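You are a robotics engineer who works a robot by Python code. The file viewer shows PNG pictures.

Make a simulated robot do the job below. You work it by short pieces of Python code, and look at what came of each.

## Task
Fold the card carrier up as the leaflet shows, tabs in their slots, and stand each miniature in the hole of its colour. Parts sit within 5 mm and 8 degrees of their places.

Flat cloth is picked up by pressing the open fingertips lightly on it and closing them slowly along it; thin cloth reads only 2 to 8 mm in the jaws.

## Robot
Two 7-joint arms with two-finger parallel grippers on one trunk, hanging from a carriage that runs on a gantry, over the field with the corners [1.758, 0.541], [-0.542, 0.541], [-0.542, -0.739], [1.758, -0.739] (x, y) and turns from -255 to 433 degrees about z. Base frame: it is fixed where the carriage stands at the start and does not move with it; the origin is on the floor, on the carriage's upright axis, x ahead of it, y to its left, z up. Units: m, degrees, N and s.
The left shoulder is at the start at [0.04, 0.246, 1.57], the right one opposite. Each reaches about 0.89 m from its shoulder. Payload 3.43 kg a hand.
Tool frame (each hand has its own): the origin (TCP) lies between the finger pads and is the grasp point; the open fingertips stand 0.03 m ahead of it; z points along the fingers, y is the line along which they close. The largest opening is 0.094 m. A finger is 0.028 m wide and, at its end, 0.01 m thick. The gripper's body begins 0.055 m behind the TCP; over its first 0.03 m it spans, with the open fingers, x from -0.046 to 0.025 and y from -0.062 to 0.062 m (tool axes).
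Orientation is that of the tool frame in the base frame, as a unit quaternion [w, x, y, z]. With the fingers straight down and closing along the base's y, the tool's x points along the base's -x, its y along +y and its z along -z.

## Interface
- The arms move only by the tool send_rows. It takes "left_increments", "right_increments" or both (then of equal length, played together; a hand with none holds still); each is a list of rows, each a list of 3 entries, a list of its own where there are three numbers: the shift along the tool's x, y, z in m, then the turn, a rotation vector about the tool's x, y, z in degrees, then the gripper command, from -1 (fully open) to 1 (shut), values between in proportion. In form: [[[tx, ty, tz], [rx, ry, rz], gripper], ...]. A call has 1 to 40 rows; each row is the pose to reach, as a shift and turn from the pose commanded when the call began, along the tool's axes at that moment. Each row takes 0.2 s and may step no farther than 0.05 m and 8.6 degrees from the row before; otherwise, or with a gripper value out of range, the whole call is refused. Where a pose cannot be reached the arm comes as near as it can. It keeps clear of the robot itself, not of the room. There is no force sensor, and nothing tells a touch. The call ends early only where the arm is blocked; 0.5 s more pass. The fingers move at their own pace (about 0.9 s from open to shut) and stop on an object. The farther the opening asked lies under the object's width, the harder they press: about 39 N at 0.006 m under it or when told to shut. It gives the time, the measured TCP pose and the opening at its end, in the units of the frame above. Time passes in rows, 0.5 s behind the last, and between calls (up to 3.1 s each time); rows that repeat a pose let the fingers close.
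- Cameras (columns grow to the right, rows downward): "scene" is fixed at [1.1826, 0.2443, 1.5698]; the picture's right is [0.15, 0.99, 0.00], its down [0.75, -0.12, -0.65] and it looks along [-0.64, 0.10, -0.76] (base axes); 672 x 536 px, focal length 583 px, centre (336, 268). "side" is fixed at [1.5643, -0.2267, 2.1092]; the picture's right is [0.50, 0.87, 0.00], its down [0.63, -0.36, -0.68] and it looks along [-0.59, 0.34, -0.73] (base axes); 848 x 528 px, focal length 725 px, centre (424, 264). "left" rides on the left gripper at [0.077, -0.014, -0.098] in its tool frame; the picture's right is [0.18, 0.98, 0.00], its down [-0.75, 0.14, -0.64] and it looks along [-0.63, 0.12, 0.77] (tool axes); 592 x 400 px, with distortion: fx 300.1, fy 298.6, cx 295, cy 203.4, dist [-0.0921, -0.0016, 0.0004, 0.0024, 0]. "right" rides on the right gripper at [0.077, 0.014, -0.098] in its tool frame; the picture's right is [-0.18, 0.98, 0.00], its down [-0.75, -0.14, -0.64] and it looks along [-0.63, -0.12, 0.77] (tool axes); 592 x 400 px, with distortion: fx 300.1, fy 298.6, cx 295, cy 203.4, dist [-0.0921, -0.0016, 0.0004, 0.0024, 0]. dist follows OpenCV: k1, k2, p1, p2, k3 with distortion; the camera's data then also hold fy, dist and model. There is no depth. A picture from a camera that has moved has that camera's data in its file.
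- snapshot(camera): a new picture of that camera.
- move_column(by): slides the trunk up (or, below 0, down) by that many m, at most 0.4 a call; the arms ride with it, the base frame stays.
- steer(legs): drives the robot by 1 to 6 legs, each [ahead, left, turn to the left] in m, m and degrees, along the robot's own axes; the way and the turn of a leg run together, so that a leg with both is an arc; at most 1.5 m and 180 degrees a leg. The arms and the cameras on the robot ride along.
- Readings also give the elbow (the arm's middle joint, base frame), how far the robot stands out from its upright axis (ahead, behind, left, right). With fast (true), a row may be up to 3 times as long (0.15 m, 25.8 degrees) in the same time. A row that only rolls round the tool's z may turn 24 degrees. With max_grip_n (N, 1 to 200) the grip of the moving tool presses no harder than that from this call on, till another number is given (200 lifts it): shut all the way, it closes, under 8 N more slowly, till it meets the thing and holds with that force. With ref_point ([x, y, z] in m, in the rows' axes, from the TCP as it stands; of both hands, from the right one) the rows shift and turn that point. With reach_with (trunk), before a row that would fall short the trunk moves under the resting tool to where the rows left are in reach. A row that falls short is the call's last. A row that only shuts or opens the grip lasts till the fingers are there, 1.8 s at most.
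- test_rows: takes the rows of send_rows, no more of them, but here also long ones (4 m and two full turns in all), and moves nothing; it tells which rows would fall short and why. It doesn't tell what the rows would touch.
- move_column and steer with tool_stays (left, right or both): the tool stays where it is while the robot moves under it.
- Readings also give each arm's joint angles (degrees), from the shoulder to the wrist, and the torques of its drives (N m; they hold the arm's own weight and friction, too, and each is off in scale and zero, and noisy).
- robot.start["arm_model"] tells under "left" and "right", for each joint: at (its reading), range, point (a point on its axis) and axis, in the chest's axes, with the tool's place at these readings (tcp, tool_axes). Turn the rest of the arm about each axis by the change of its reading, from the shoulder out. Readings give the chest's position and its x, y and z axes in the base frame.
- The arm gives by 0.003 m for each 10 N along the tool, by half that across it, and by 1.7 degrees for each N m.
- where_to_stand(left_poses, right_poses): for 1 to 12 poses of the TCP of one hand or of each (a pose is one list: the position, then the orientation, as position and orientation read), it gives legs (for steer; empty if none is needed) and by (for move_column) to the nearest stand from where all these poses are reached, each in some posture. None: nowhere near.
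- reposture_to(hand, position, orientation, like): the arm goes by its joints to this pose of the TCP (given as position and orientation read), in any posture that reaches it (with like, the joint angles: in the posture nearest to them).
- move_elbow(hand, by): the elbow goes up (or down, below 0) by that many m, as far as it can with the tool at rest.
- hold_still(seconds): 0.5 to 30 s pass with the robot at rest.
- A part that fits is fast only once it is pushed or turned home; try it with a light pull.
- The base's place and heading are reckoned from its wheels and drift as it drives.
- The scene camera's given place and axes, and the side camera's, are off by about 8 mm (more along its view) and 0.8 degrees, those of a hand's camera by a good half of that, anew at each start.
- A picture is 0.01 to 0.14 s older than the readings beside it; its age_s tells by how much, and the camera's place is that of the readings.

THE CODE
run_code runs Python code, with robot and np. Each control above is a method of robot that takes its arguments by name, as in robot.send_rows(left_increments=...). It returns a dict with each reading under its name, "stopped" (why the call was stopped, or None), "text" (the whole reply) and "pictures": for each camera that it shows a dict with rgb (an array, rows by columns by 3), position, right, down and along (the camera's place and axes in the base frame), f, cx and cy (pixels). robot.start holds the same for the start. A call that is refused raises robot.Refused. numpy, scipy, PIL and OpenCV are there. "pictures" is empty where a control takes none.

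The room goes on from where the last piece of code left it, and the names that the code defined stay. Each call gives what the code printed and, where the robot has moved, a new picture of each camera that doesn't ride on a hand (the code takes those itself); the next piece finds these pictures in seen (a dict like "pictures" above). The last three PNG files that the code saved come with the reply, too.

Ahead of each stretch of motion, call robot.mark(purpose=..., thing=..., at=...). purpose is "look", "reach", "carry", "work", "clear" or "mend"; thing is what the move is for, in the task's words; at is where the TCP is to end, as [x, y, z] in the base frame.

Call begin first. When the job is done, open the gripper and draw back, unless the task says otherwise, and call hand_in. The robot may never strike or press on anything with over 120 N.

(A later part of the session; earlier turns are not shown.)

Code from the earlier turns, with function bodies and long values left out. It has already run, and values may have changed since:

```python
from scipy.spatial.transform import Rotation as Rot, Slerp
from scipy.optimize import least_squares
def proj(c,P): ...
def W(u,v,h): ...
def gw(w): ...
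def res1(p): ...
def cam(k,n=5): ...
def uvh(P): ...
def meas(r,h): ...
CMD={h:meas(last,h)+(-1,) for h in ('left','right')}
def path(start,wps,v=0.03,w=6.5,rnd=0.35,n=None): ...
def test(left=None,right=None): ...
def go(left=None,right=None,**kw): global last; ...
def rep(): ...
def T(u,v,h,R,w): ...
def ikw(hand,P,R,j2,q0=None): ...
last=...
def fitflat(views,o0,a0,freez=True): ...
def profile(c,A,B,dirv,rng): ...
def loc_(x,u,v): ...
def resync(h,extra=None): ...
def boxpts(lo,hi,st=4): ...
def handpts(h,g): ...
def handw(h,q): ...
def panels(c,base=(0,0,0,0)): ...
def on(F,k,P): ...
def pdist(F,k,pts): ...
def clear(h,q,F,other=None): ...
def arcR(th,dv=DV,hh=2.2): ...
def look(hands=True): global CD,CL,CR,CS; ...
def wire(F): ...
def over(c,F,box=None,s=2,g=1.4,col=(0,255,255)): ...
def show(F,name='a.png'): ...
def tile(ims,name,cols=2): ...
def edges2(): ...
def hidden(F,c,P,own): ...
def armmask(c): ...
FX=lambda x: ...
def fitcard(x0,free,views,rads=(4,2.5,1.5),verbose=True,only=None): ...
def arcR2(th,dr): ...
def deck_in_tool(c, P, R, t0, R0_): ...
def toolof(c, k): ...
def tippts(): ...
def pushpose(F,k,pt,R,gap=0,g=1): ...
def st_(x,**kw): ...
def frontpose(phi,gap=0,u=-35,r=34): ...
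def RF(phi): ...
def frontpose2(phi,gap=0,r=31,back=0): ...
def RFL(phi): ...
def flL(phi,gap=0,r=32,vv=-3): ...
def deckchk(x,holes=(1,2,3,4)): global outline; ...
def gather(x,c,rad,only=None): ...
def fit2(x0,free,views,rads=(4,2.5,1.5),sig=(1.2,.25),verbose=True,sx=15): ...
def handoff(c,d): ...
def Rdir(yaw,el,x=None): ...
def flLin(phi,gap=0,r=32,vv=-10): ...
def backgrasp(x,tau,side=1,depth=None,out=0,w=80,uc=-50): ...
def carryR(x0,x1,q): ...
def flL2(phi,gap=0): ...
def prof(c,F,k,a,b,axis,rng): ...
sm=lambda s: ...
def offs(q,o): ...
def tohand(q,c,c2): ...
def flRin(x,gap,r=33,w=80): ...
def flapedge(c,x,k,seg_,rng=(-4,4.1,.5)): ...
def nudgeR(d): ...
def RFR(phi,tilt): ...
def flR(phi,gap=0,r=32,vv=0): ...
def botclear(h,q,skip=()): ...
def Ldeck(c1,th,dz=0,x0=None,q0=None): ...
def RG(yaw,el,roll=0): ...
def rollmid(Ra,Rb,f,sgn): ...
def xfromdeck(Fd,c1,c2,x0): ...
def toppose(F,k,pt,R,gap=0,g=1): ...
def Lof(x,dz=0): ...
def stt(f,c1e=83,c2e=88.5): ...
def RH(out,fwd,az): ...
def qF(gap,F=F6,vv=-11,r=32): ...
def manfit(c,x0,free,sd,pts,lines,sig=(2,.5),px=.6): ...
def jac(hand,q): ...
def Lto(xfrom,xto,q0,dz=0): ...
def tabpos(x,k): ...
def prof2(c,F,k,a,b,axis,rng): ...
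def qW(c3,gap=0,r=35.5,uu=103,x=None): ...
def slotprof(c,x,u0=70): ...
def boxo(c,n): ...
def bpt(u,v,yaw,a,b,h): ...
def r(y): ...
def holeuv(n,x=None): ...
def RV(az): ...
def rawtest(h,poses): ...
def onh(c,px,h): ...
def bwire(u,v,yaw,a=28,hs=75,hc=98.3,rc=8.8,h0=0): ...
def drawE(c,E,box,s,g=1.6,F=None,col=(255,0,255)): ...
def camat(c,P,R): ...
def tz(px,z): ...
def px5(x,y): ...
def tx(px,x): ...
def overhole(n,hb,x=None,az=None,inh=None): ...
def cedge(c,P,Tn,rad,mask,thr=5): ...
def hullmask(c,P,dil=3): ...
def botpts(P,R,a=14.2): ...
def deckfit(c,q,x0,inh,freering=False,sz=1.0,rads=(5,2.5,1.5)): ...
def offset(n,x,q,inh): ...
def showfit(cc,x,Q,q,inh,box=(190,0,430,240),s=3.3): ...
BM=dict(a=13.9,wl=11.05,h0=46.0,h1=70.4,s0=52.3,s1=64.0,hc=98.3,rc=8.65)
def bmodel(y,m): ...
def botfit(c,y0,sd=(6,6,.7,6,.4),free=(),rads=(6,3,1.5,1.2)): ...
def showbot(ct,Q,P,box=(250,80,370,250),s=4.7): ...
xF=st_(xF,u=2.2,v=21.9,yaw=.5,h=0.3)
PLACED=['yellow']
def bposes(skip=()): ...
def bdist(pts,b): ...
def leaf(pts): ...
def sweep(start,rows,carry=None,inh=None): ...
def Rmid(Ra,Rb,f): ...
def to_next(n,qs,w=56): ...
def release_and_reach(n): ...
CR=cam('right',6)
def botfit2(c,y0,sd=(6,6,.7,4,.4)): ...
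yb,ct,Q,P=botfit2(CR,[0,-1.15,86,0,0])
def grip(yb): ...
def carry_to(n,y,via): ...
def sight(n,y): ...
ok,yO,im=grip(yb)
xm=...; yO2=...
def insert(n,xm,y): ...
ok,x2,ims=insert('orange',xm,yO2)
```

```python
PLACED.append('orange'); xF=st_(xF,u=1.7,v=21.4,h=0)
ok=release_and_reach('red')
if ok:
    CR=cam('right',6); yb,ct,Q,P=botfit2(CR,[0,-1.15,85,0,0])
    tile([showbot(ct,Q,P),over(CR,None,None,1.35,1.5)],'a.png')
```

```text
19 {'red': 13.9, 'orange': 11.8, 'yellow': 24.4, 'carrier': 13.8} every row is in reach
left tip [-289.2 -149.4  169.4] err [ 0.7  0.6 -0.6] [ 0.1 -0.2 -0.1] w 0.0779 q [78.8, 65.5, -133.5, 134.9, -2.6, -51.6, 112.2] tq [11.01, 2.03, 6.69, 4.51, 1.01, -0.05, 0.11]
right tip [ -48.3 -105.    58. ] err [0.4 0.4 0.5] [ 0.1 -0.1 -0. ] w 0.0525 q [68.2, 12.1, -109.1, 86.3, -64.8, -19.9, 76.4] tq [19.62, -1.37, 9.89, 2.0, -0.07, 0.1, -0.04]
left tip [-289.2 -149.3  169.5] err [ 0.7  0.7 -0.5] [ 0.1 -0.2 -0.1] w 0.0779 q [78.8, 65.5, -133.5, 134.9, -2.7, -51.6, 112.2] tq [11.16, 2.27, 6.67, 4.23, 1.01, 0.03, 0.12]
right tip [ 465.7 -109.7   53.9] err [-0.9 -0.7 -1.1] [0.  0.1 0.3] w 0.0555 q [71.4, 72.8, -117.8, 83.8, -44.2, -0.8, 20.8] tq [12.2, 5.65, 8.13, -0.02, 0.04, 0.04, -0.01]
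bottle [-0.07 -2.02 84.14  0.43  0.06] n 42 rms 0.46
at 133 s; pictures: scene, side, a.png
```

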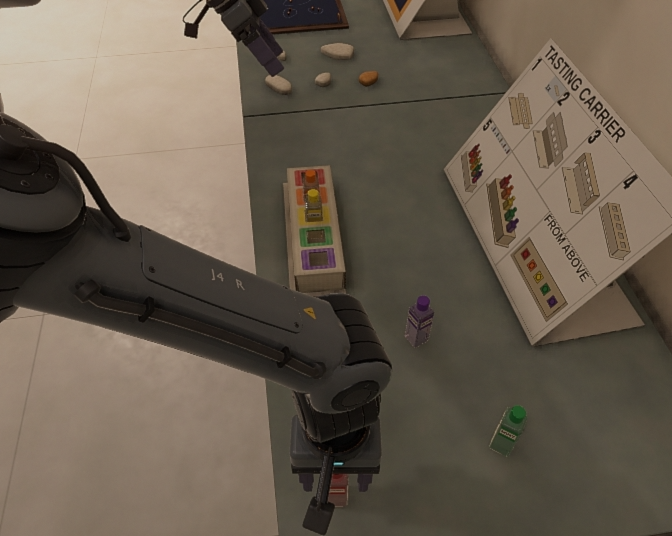

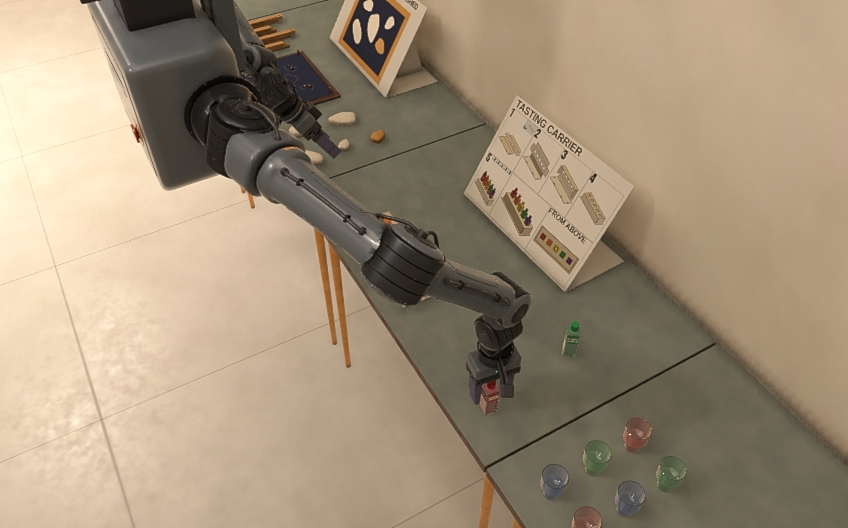

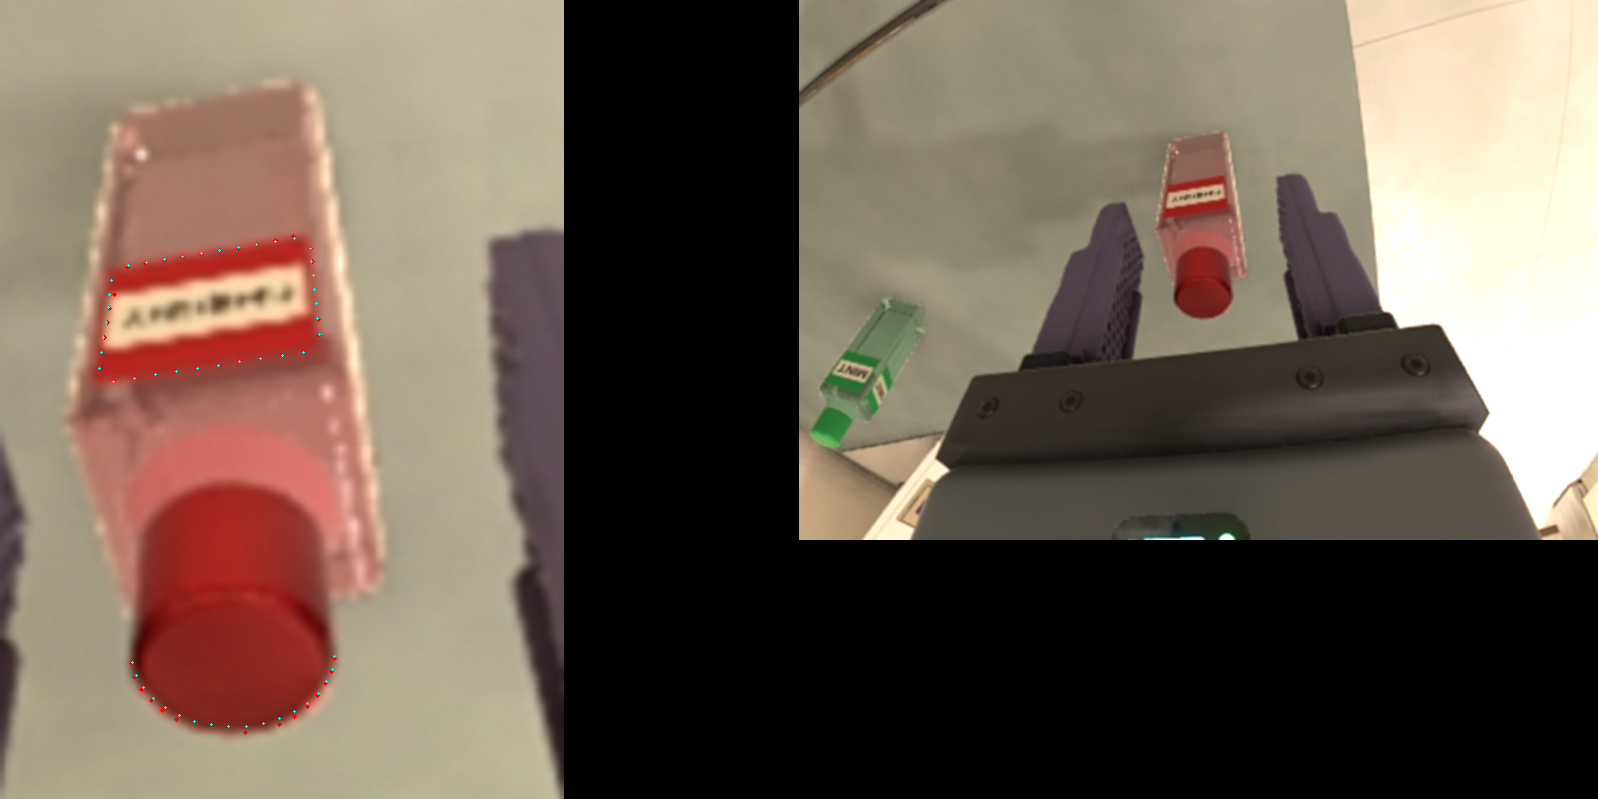

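```python
ok,yR,im=grip(np.r_[1.2,yb[1:]])
if ok and 0.026<last['right_width']<0.029 and abs(yR[1]+1.15)<1:
    ok=carry_to('red',yR,[(20,-56),(-92,-54)])
    if ok: xm,yR2,ims=sight('red',yR); tile(ims,'a.png')
tile([im],'b.png',1)
```

```text
left tip [-289.1 -149.6  169.4] err [ 0.8  0.5 -0.6] [-0.1 -0.2 -0. ] w 0.0779 q [78.8, 65.5, -133.5, 134.9, -2.7, -51.6, 112.2] tq [11.24, 2.18, 6.68, 4.53, 1.04, -0.06, 0.12]
right tip [ 465.2 -109.4   54. ] err [-1.5 -1.1 -1. ] [-0.1  0.1  0.1] w 0.0276 q [71.4, 72.8, -117.6, 83.8, -44.3, -0.8, 21.3] tq [12.1, 5.12, 8.58, -1.12, -0.02, 0.14, 0.06]
bottle [ 0.24 -1.17 83.41  1.09 -0.  ] n 44 rms 0.36
20 {'orange': 14.5, 'yellow': 18.4, 'carrier': 8.2} every row is in reach
left tip [-289.1 -149.6  169.4] err [ 0.8  0.5 -0.6] [-0.1 -0.2 -0. ] w 0.0779 q [78.3, 65.2, -133.7, 134.4, -1.6, -51.5, 111.6] tq [10.92, 2.34, 6.63, 4.42, 1.11, -0.06, 0.08]
right tip [ -99.3 -107.6  108.9] err [-0.7 -1.6 -0.5] [-0.   0.1 -0.2] w 0.0272 q [71.6, 5.7, -105.0, 86.1, -71.8, -17.1, 83.1] tq [20.67, -2.17, 10.97, 1.64, 0.01, 0.2, -0.08]
bottle [ 0.77 -1.22 83.29  0.83  0.27] n 45 rms 0.42
deck [ 1.9  23.55 -0.49  0.62]  n 48 rms 0.10
hole - foot (u,v) -0.30 1.90  foot over deck 8.8  yaw 0.12
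at 140 s; pictures: scene, side, a.png, b.png
```

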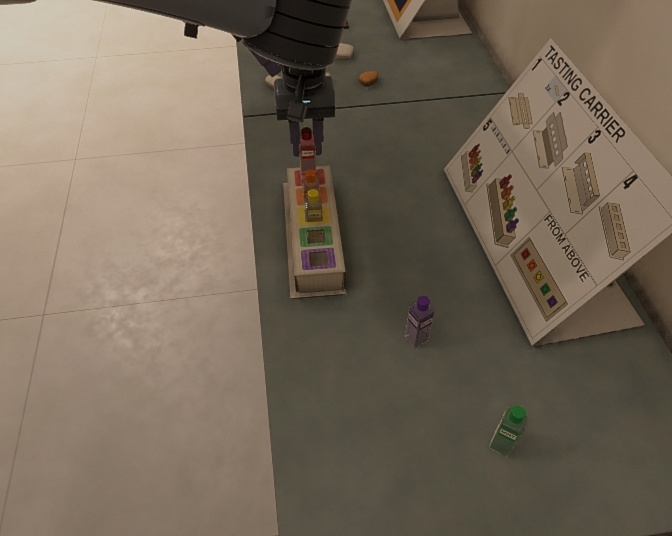

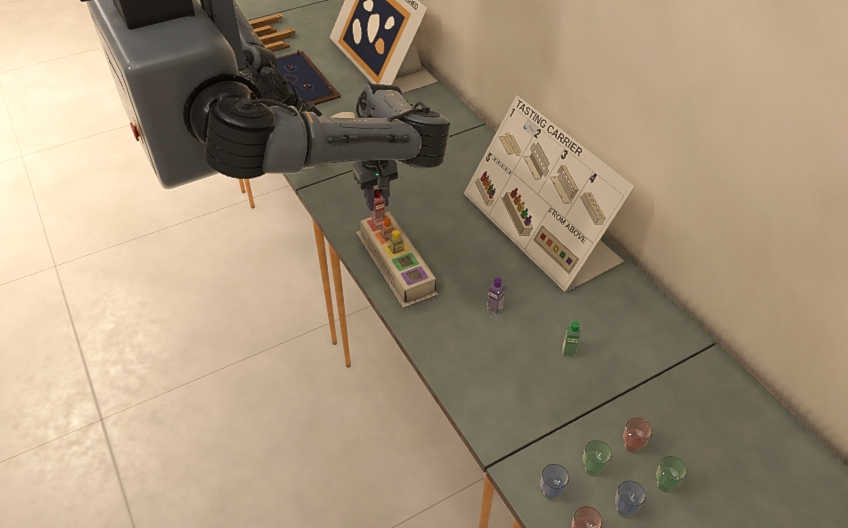

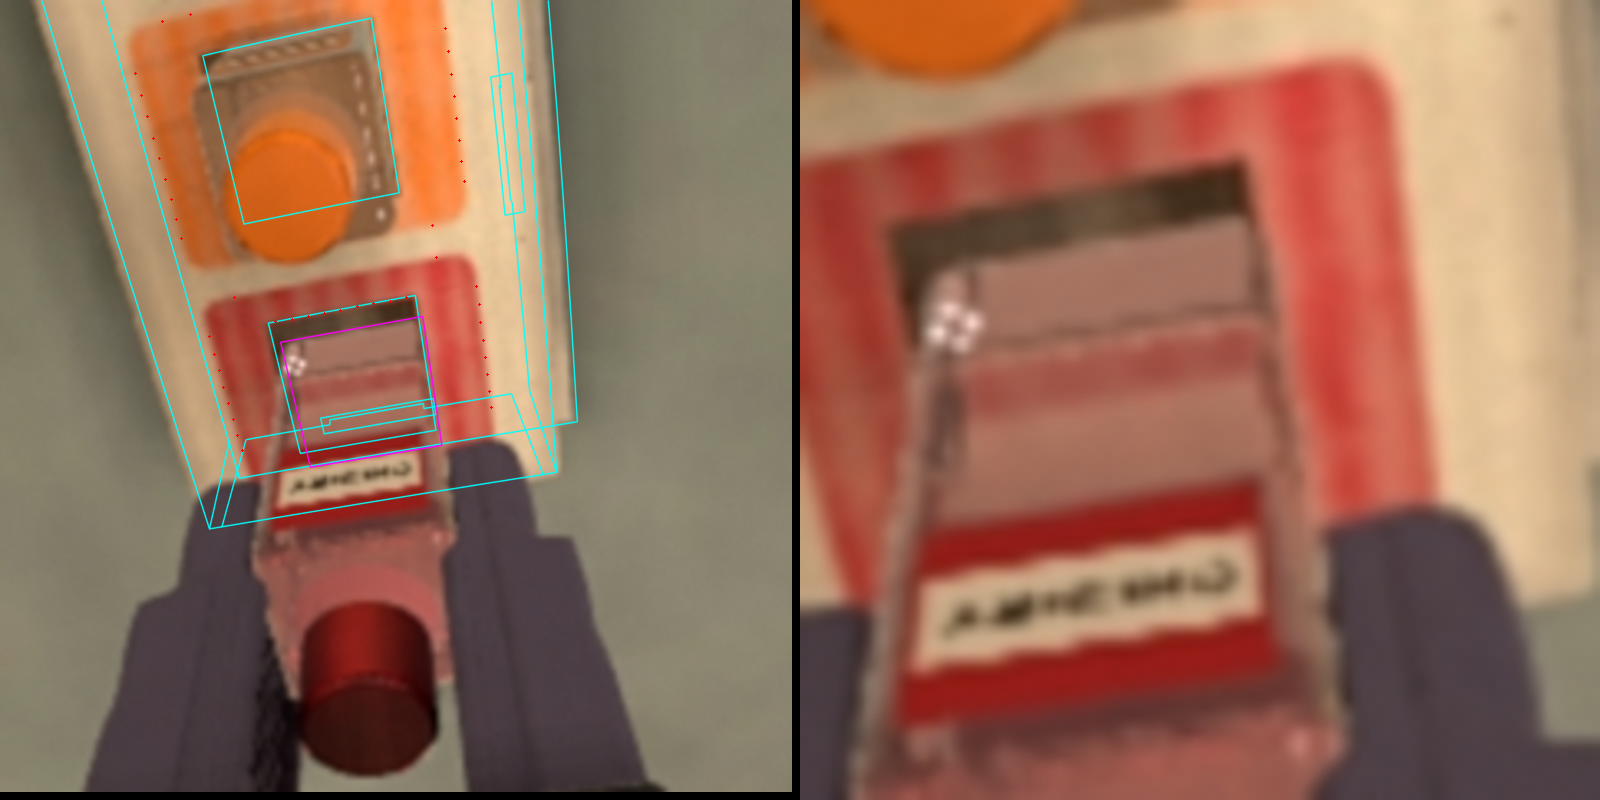

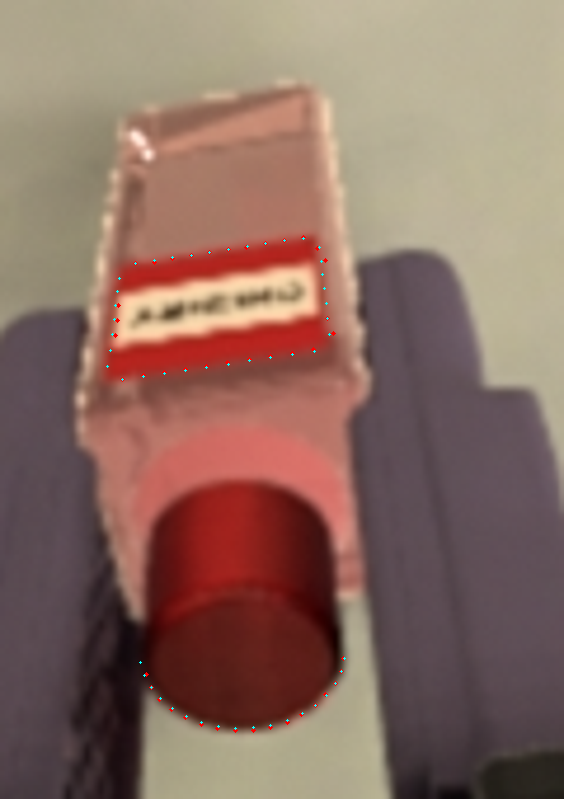

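```python
def insert2(n,xm,y):
    inh=y[:3]; yw=(xm[8]+xF[8])/2
    def at(hb,x): hu,hv,hh=holeuv(n,x); R=RV(90+yw); return (W(hu,hv,hb+x[7])-R@inh/1000,R,1)
    go(None,[at(53.5,xm),at(51.5,xm)])
    c=cam('right',6); q=CMD['right']; x1,cc,Q,_=deckfit(c,q,xm,inh,False,1); d=offset(n,x1,q,inh)
    if np.hypot(*d[:2])>1.2: return False,x1,[showfit(cc,x1,Q,q,inh)]
    ok=go(None,[at(h,x1) for h in (48.5,42,29,15,6.5,3.6)])
    c=cam('right',5); q=CMD['right']
    y2,ct,Q,Pp=botfit(c,y,(2,2,2,2,.6),rads=(2,1.5,1.2))
    x2,cc,Q,_=deckfit(c,q,x1,y2[:3],False,3); offset(n,x2,q,inh)
    return ok,x2,[showfit(cc,x2,Q,q,inh),over(cc,None,(260,70,360,170),8,1.5)]
yR3=np.r_[.45,-1.2,83.8,.6,0]
ok,x2,ims=insert2('red',xm,yR3); print(ok); tile(ims,'a.png')
```

```text
left tip [-289.2 -149.7  169.4] err [ 0.7  0.4 -0.6] [-0.1 -0.2 -0. ] w 0.0779 q [78.3, 65.2, -133.7, 134.4, -1.6, -51.5, 111.6] tq [11.02, 2.06, 6.68, 4.5, 1.05, 0.01, 0.1]
right tip [ -98.9 -105.9  105.5] err [-0.3 -1.9  0.7] [-0.   0.1 -0.2] w 0.0272 q [71.3, 5.6, -105.3, 85.0, -71.2, -17.1, 82.1] tq [20.39, -2.14, 10.95, 2.11, 0.09, 0.13, -0.1]
deck [ 1.94 23.18 -0.61  0.64]  n 40 rms 0.10
hole - foot (u,v) 0.10 -0.40  foot over deck 3.9  yaw 0.08
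left tip [-289.2 -149.5  169.5] err [ 0.8  0.5 -0.5] [-0.  -0.1 -0. ] w 0.0779 q [78.3, 65.2, -133.7, 134.4, -1.6, -51.5, 111.6] tq [10.69, 1.97, 6.6, 4.27, 1.09, -0.01, 0.07]
right tip [ -99.5 -104.    56.6] err [-1.1  0.4 -0.2] [ 0.   0.  -0.2] w 0.0272 q [66.9, 3.8, -108.1, 77.5, -65.9, -18.3, 76.5] tq [19.62, -2.18, 9.59, 1.51, 0.37, -0.34, -0.09]
bottle [ 0.41 -1.16 82.79  0.66 -0.23] n 42 rms 0.32
deck [ 1.97 21.65 -0.28  0.58]  n 24 rms 0.17
hole - foot (u,v) 0.00 -1.50  foot over deck -44.5  yaw 0.02
True
at 142 s; pictures: scene, side, a.png
```

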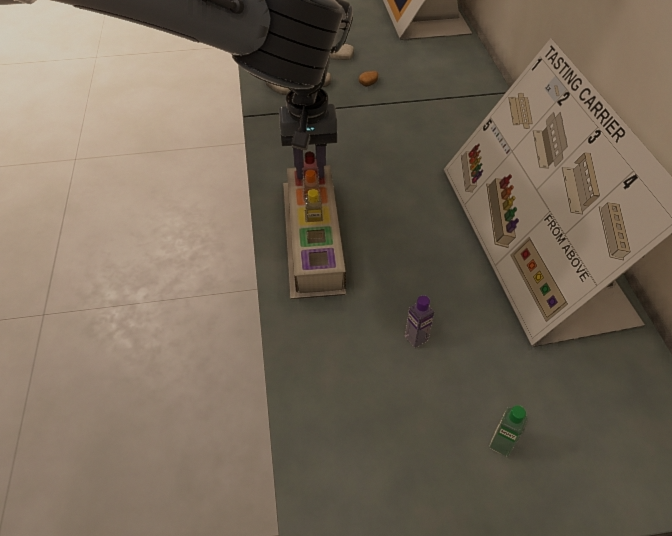

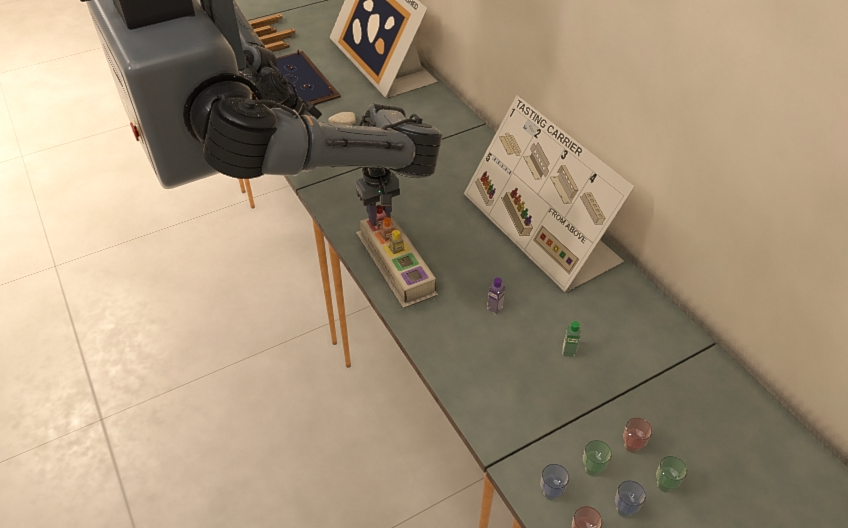

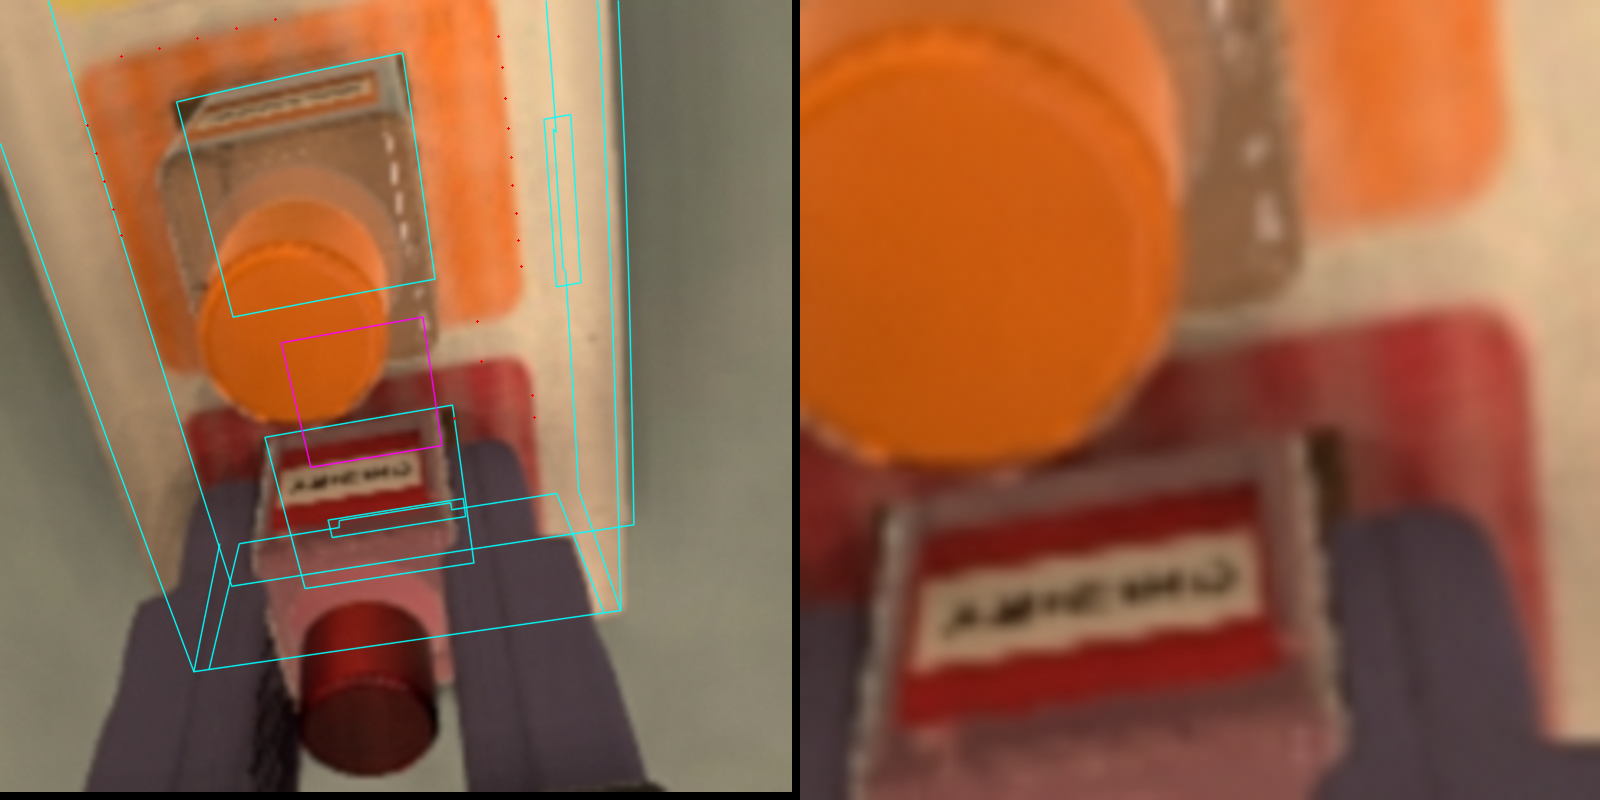

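```python
PLACED.append('red'); xF=st_(xF,u=1.9,v=21.8,h=0)
ok=release_and_reach('purple')
if ok:
    CR=cam('right',6); yb,ct,Q,P=botfit2(CR,[0,-1.15,85,0,0])
    tile([showbot(ct,Q,P),over(CR,None,None,1.35,1.5)],'a.png')
```

```text
15 {'red': 13.0, 'orange': 18.7, 'yellow': 20.4, 'purple': 13.9, 'carrier': 13.0} every row is in reach
left tip [-289.2 -149.4  169.4] err [ 0.8  0.6 -0.6] [-0.  -0.1 -0. ] w 0.0779 q [78.3, 65.2, -133.7, 134.4, -1.6, -51.5, 111.6] tq [11.45, 2.48, 6.74, 4.54, 1.0, -0.04, 0.11]
right tip [ -99.9 -104.    55.3] err [-1.5  0.4 -1.5] [ 0.   0.  -0.5] w 0.0526 q [66.8, 3.7, -108.1, 77.3, -65.8, -18.4, 76.4] tq [19.57, -2.44, 9.64, 1.89, -0.03, 0.08, -0.01]
left tip [-289.2 -149.3  169.5] err [ 0.8  0.7 -0.5] [-0.  -0.1 -0. ] w 0.0779 q [78.8, 65.5, -133.5, 134.8, -2.5, -51.6, 112.2] tq [10.85, 1.96, 6.65, 4.21, 1.07, 0.04, 0.09]
right tip [238.3  36.8  55.7] err [-0.1 -1.   0.7] [ 0.2  0.2 -0.3] w 0.0561 q [76.0, 38.0, -117.8, 71.2, -51.8, 0.4, 9.6] tq [22.16, 1.94, 8.49, -0.54, 0.07, -0.01, -0.02]
bottle [-0.63 -3.02 84.22  1.66  0.21] n 43 rms 0.45
at 146 s; pictures: scene, side, a.png
```

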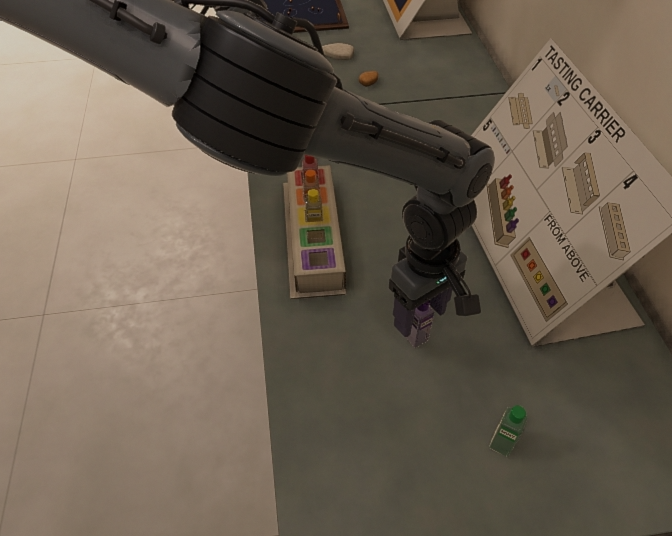

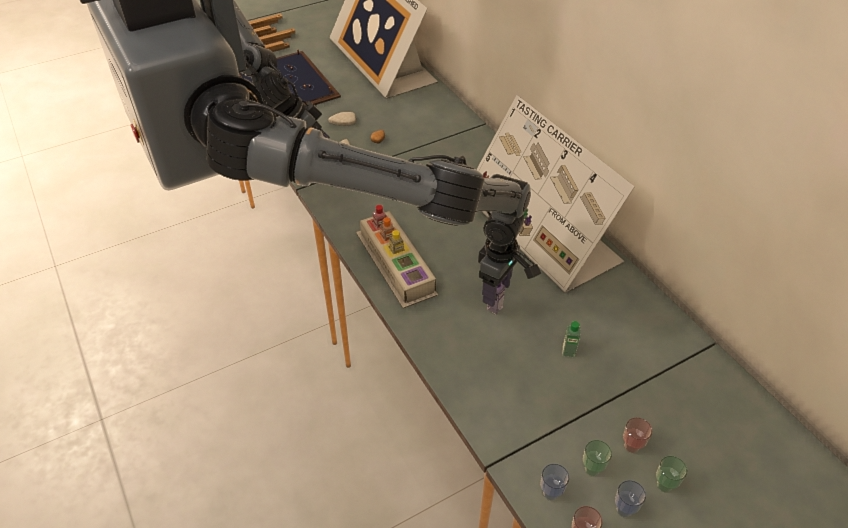

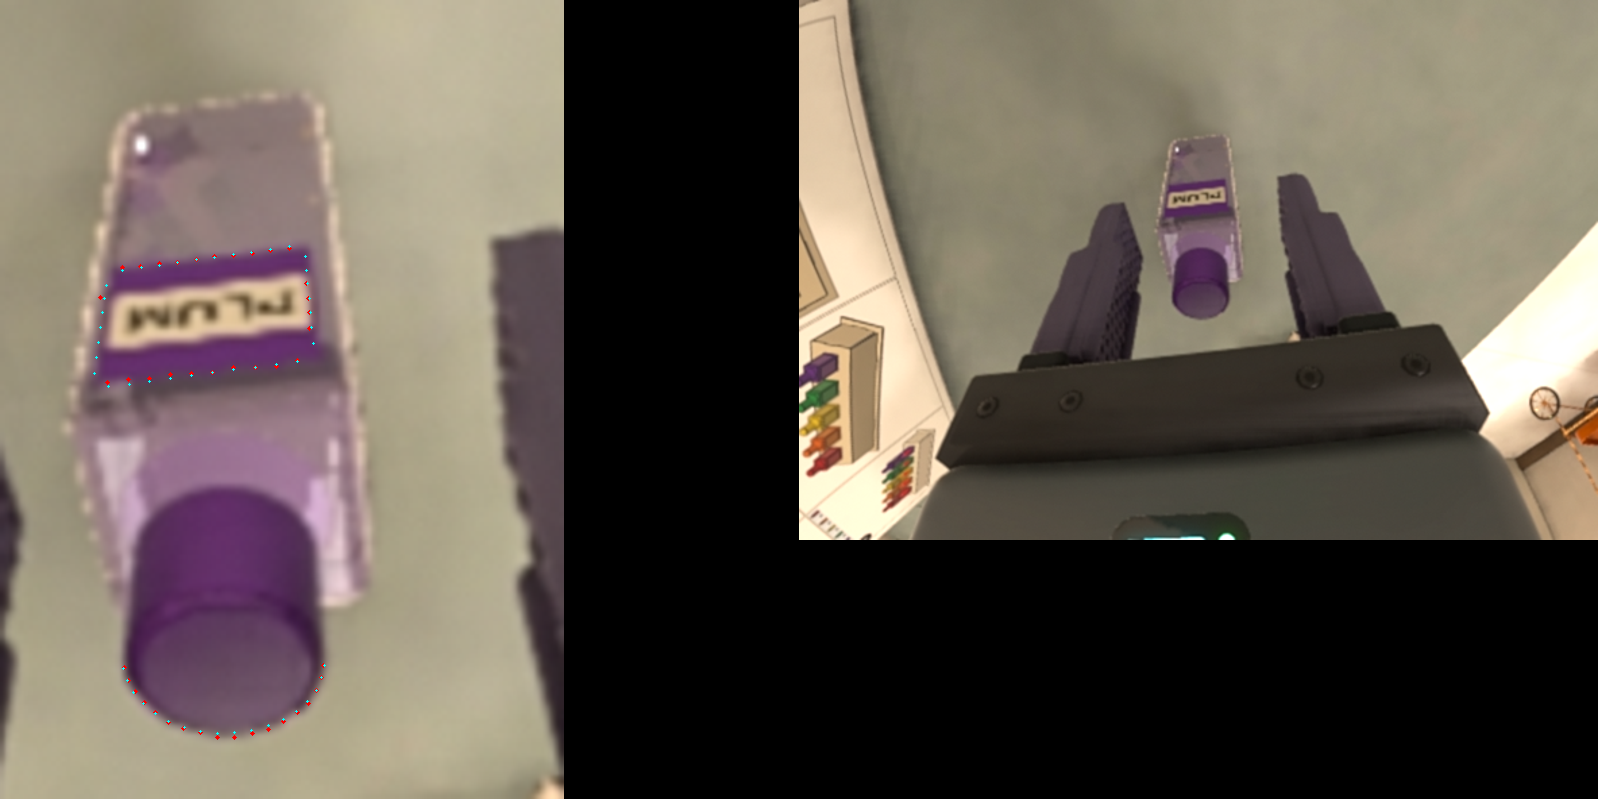

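```python
ok,yP,im=grip(np.r_[0.4,yb[1],yb[2],3.0,0])
if ok and 0.026<last['right_width']<0.029 and abs(yP[1]+1.15)<1:
    ok=carry_to('purple',yP,[])
    if ok: xm,yP2,ims=sight('purple',yP); tile(ims,'a.png')
tile([im],'b.png',1)
```

```text
left tip [-289.3 -149.4  169.4] err [ 0.7  0.6 -0.6] [-0.  -0.1 -0. ] w 0.0779 q [78.7, 65.5, -133.5, 134.8, -2.5, -51.6, 112.1] tq [10.96, 2.1, 6.74, 4.37, 1.0, -0.03, 0.11]
right tip [235.8  38.8  52.7] err [-0.9  0.  -2.3] [-0.1  0.2 -0.1] w 0.0275 q [75.5, 37.5, -116.9, 70.3, -52.6, 0.6, 11.8] tq [21.93, 1.72, 8.82, -0.57, 0.09, 0.13, -0.12]
bottle [ 0.48 -1.23 83.75  0.68  0.08] n 41 rms 0.27
8 {'carrier': 8.2} every row is in reach
left tip [-289.1 -149.3  169.5] err [ 0.9  0.7 -0.5] [-0.  -0.1 -0. ] w 0.0779 q [78.4, 65.3, -133.6, 134.5, -1.9, -51.5, 111.7] tq [10.66, 2.1, 6.69, 4.36, 1.07, 0.02, 0.09]
right tip [  98.7 -104.1  109.5] err [-2.8 -0.2 -0.3] [-0.1 -0.1  0.1] w 0.0274 q [74.4, 37.9, -109.4, 106.6, -65.2, -19.9, 69.1] tq [18.49, 1.28, 9.79, 1.99, 0.1, 0.27, -0.08]
bottle [ 0.29 -1.24 83.75  0.66 -0.08] n 39 rms 0.26
deck [ 2.7  21.88  0.24  0.16]  n 36 rms 0.13
hole - foot (u,v) 1.00 -0.60  foot over deck 8.0  yaw -0.34
at 150 s; pictures: scene, side, a.png, b.png
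```

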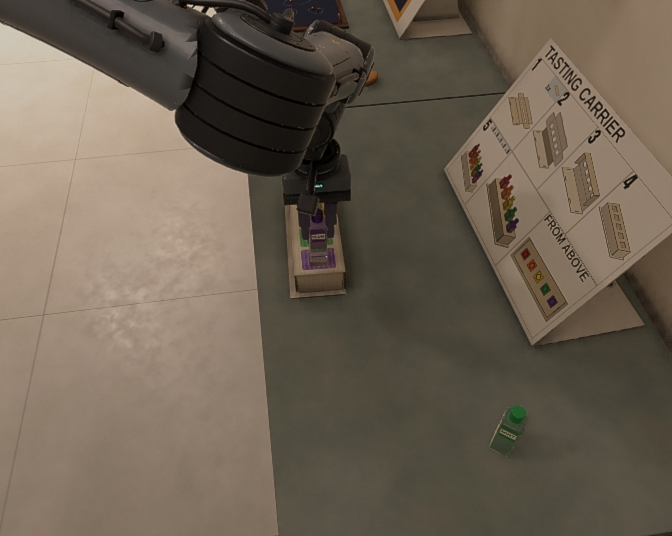

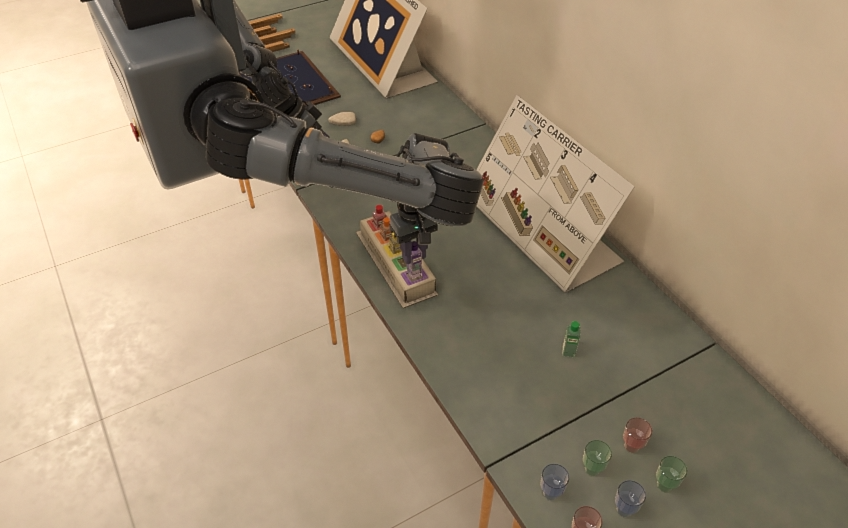

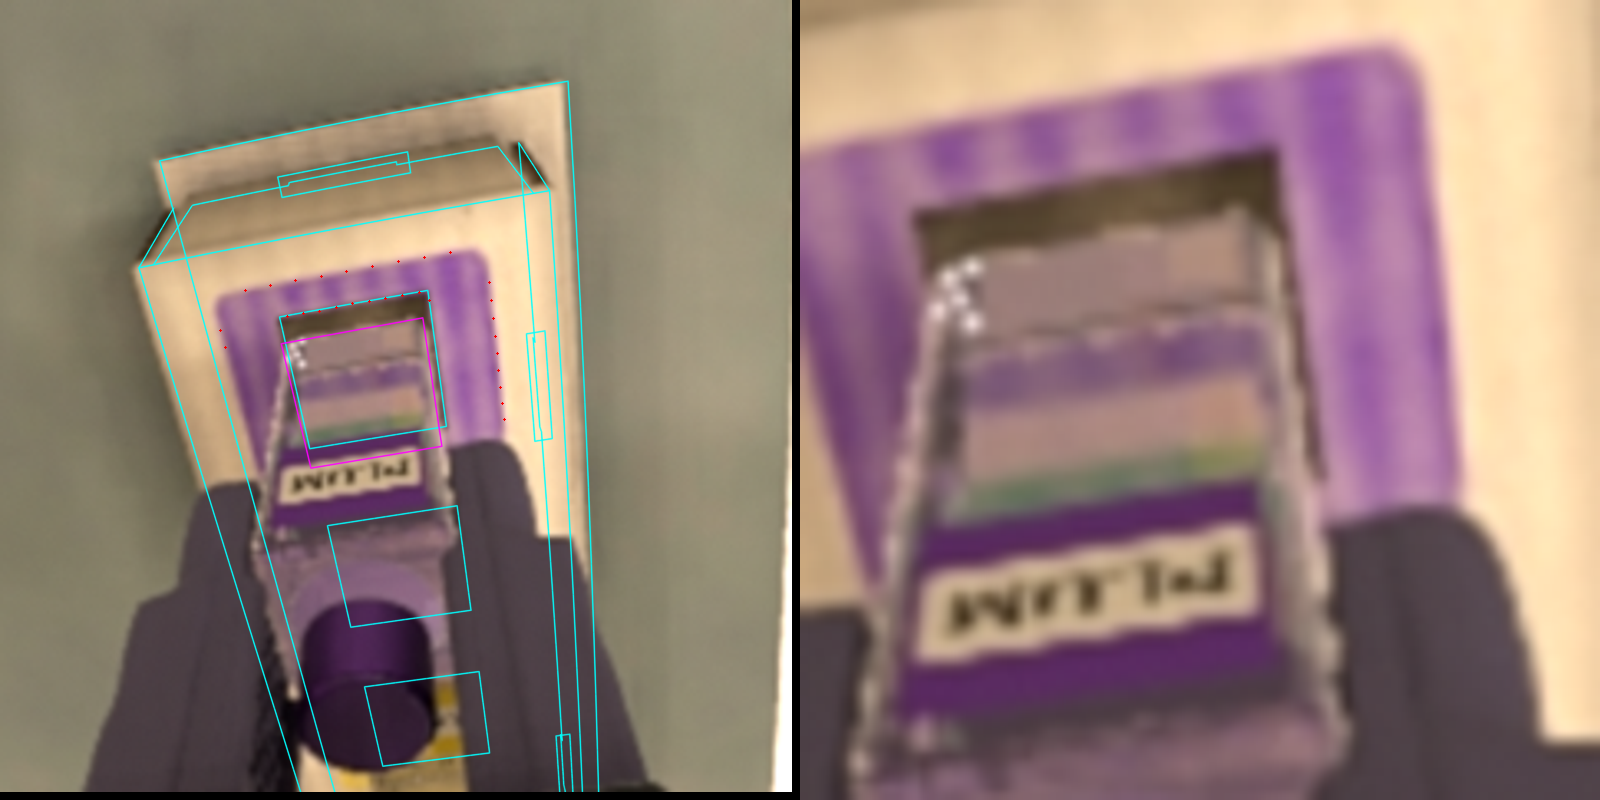

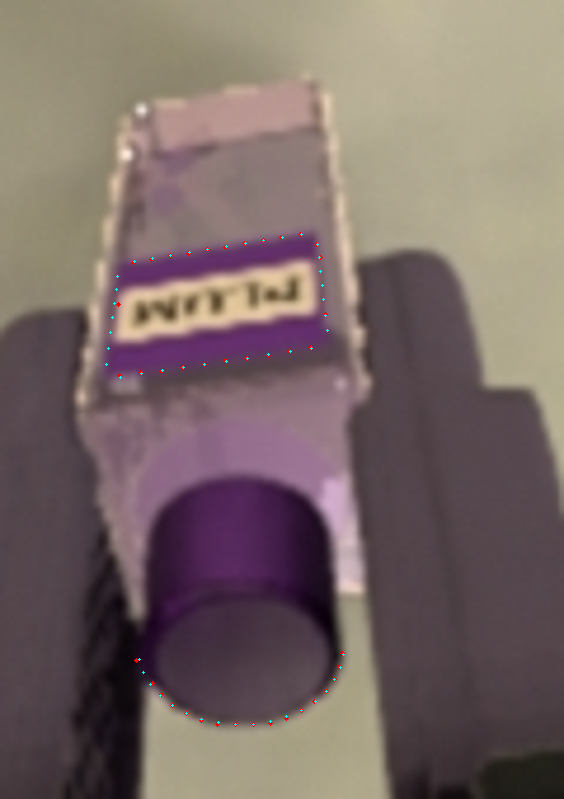

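```python
ok,x2,ims=insert('purple',xm,np.r_[.3,-1.24,83.9,.6,0]); tile(ims,'a.png')
```

```text
left tip [-289.  -149.4  169.5] err [ 0.9  0.6 -0.5] [-0.  -0.3 -0. ] w 0.0779 q [78.5, 65.3, -133.6, 134.6, -2.1, -51.5, 111.9] tq [10.53, 1.73, 6.65, 4.06, 1.08, 0.01, 0.09]
right tip [ 101.1 -104.5   58. ] err [-1.3 -0.1  0.6] [ 0.   0.  -0.1] w 0.0274 q [69.7, 35.7, -112.0, 99.6, -58.6, -21.5, 64.2] tq [17.57, 1.17, 9.32, 1.83, 0.24, 0.05, -0.03]
bottle [ 0.13 -1.3  84.06  0.64 -0.06] n 39 rms 0.24
deck [ 2.45 21.59  0.32  0.17]  n 10 rms 0.43
hole - foot (u,v) -0.30 -0.20  foot over deck -44.6  yaw -0.16
at 152 s; pictures: scene, side, a.png
```

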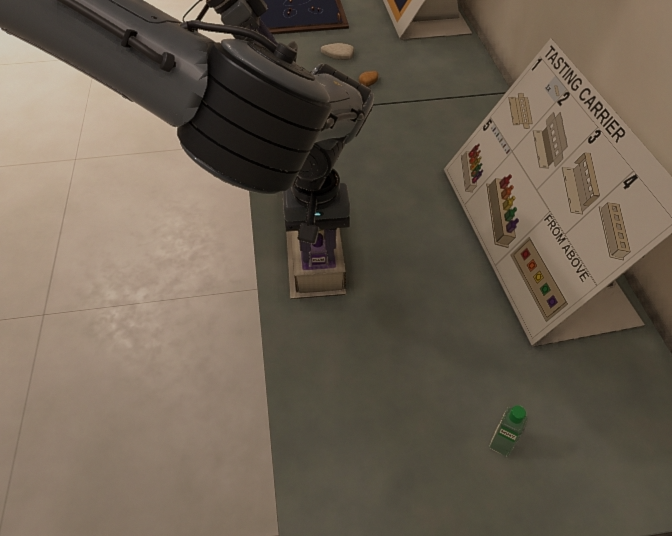

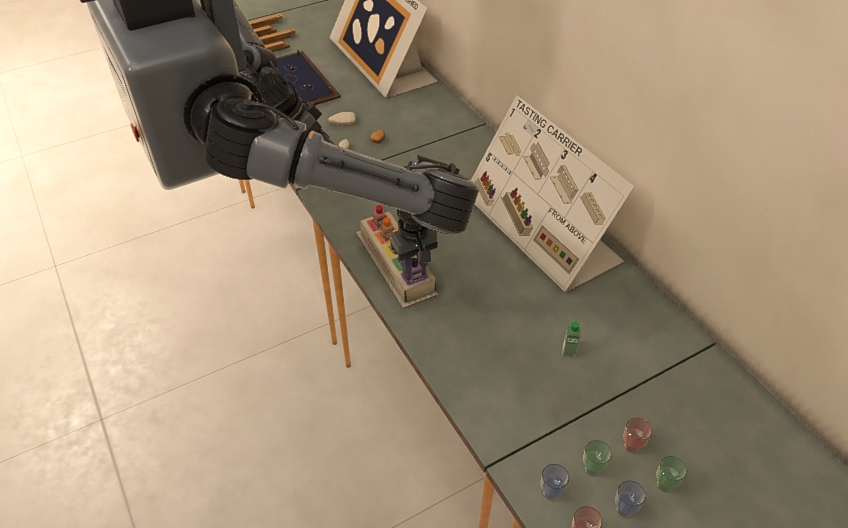

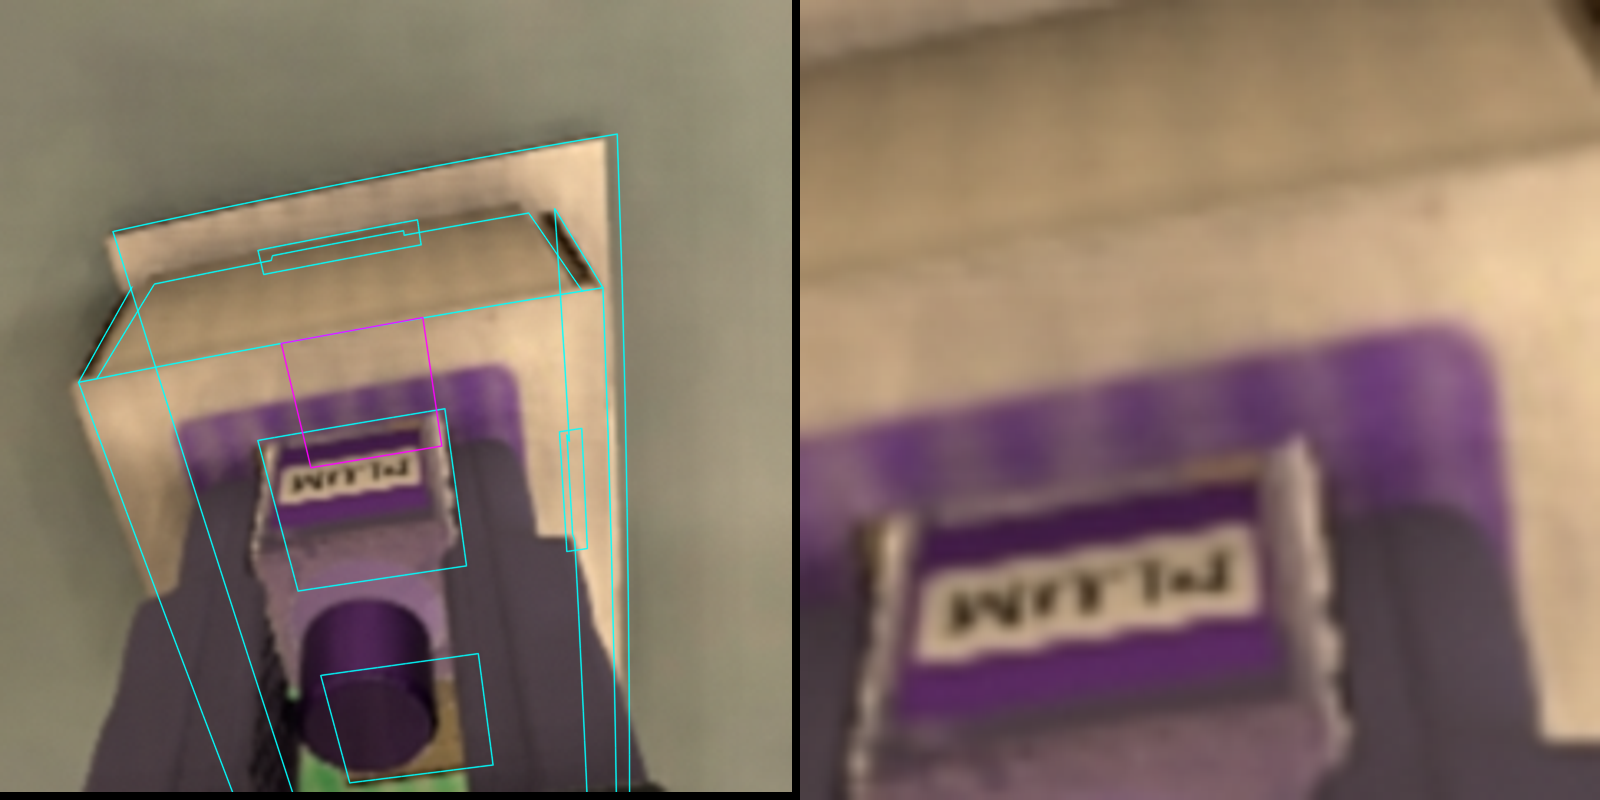

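```python
PLACED.append('purple'); xF=st_(xF,u=2.1,v=21.8,h=0,yaw=.4)
ok=release_and_reach('green')
if ok:
    CR=cam('right',6); yb,ct,Q,P=botfit2(CR,[0,-1.15,85,0,0])
    tile([showbot(ct,Q,P),over(CR,None,None,1.35,1.5)],'a.png')
```

```text
16 {'green': 11.5, 'purple': 11.3, 'carrier': 13.6} every row is in reach
left tip [-289.2 -149.4  169.4] err [ 0.8  0.6 -0.6] [-0.  -0.1 -0. ] w 0.0779 q [78.5, 65.3, -133.6, 134.6, -2.1, -51.5, 111.9] tq [11.36, 2.42, 6.73, 4.61, 1.0, -0.04, 0.13]
right tip [ 102.2 -105.3   57.6] err [-0.2 -0.9  0.2] [ 0.   0.  -0.1] w 0.0521 q [69.6, 35.6, -112.0, 99.4, -58.5, -21.5, 64.1] tq [17.81, 0.96, 8.87, 2.32, -0.05, 0.08, -0.04]
!! None t: 156.1
left_position: [0.1611, 0.2839, 0.9928]
left_orientation: [0.266, -0.673, 0.678, 0.131]
left_width: 0.0779
left_joint angles: [78.5, 65.3, -133.6, 134.6, -2.0, -51.5, 111.8]
left_joint torques: [10.79, 1.75, 6.7, 4.4, 0.91, -0.1, 0.17]
left_elbow: [-0.1659, 0.1381, 1.3584]
right_position: [0.8877, 0.5266, 0.8922]
right_orientation: [-0.001, 0.943, -0.332, 0.001]
right_width: 0.0551
right_joint angles: [67.7, 23.6, -147.3, 14.3, -34.1, 48.3, 67.9]
right_joint torques: [24.0, 3.68, 0.68, -7.35, -0.01, 0.2, -0.07]
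right_elbow: [0.746, 0.2651, 1.2674]
right hand out of reach, approached as far as the arm can: row 16 (row 16: joint 3 at its end (1 is at the shoulder); short by 0.008 m and 0.0 degrees)
right joints allow a turn about the tool's z of: [100.0, -240.0]
trunk travel left (down, up): [-0.563, 0.218]
robot x, y, heading: [0.3762, -0.0589, 89.8]
stands out: [0.64, 0.094, 0.622, 0.586]
chest position: [0.3752, -0.0578, 1.411]
chest axes: [[0.0038, 1.0, 0.0], [-1.0, 0.0038, -0.0001], [-0.0001, 0.0, 1.0]]
at 156 s; pictures: scene, side
```

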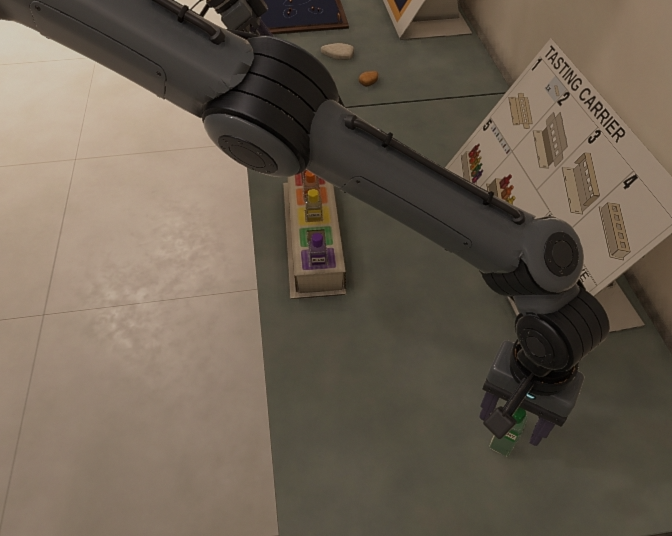

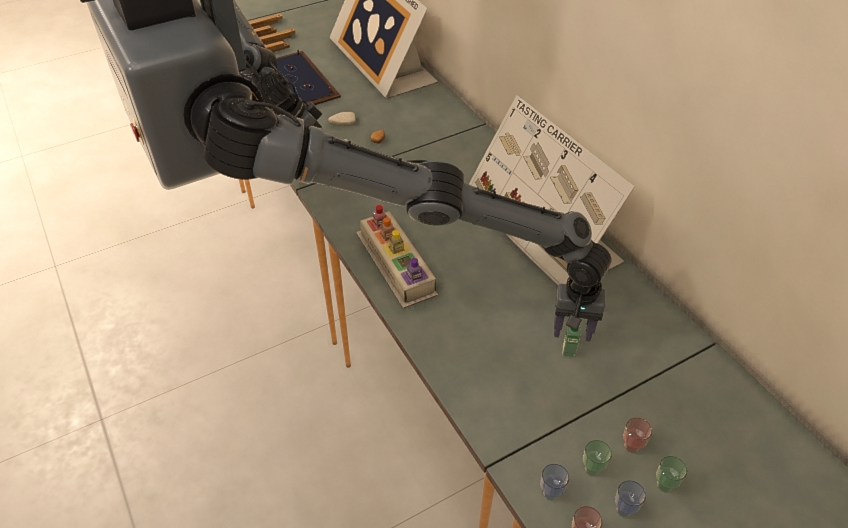

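```python
Pm,Rm=meas(last,'right'); print(uvh(Pm+Rm[:,2]*.03),uvh(CMD['right'][0]+CMD['right'][1][:,2]*.03))
g_=CMD['right'][2]
for dz in (0,.003,.008): print(dz,robot.test_rows(right_increments=[[[0,0,dz],[0,0,0],g_]])['text'])
CR=cam('right',6); yb,ct,Q,P=botfit2(CR,[0,-1.15,93,0,0],sd=(6,6,1.5,4,.4))
tile([showbot(ct,Q,P,(250,60,370,230)),over(CR,None,None,1.35,1.5)],'a.png')
```

```text
[416.6 121.5  63.5] [418.8 122.5  55. ]
0 every row is in reach
0.003 every row is in reach
0.008 right hand would fall short: row 1 (row 1: joint 3 at its end (1 is at the shoulder); short by 0.005 m and 0.0 degrees; another posture of the arm reaches the last pose; with reach_with the robot looks for a place from which the rows are in reach)
bottle [-0.42 -3.22 93.32  1.21 -0.1 ] n 44 rms 0.29
at 156 s; pictures: scene, side, a.png
```

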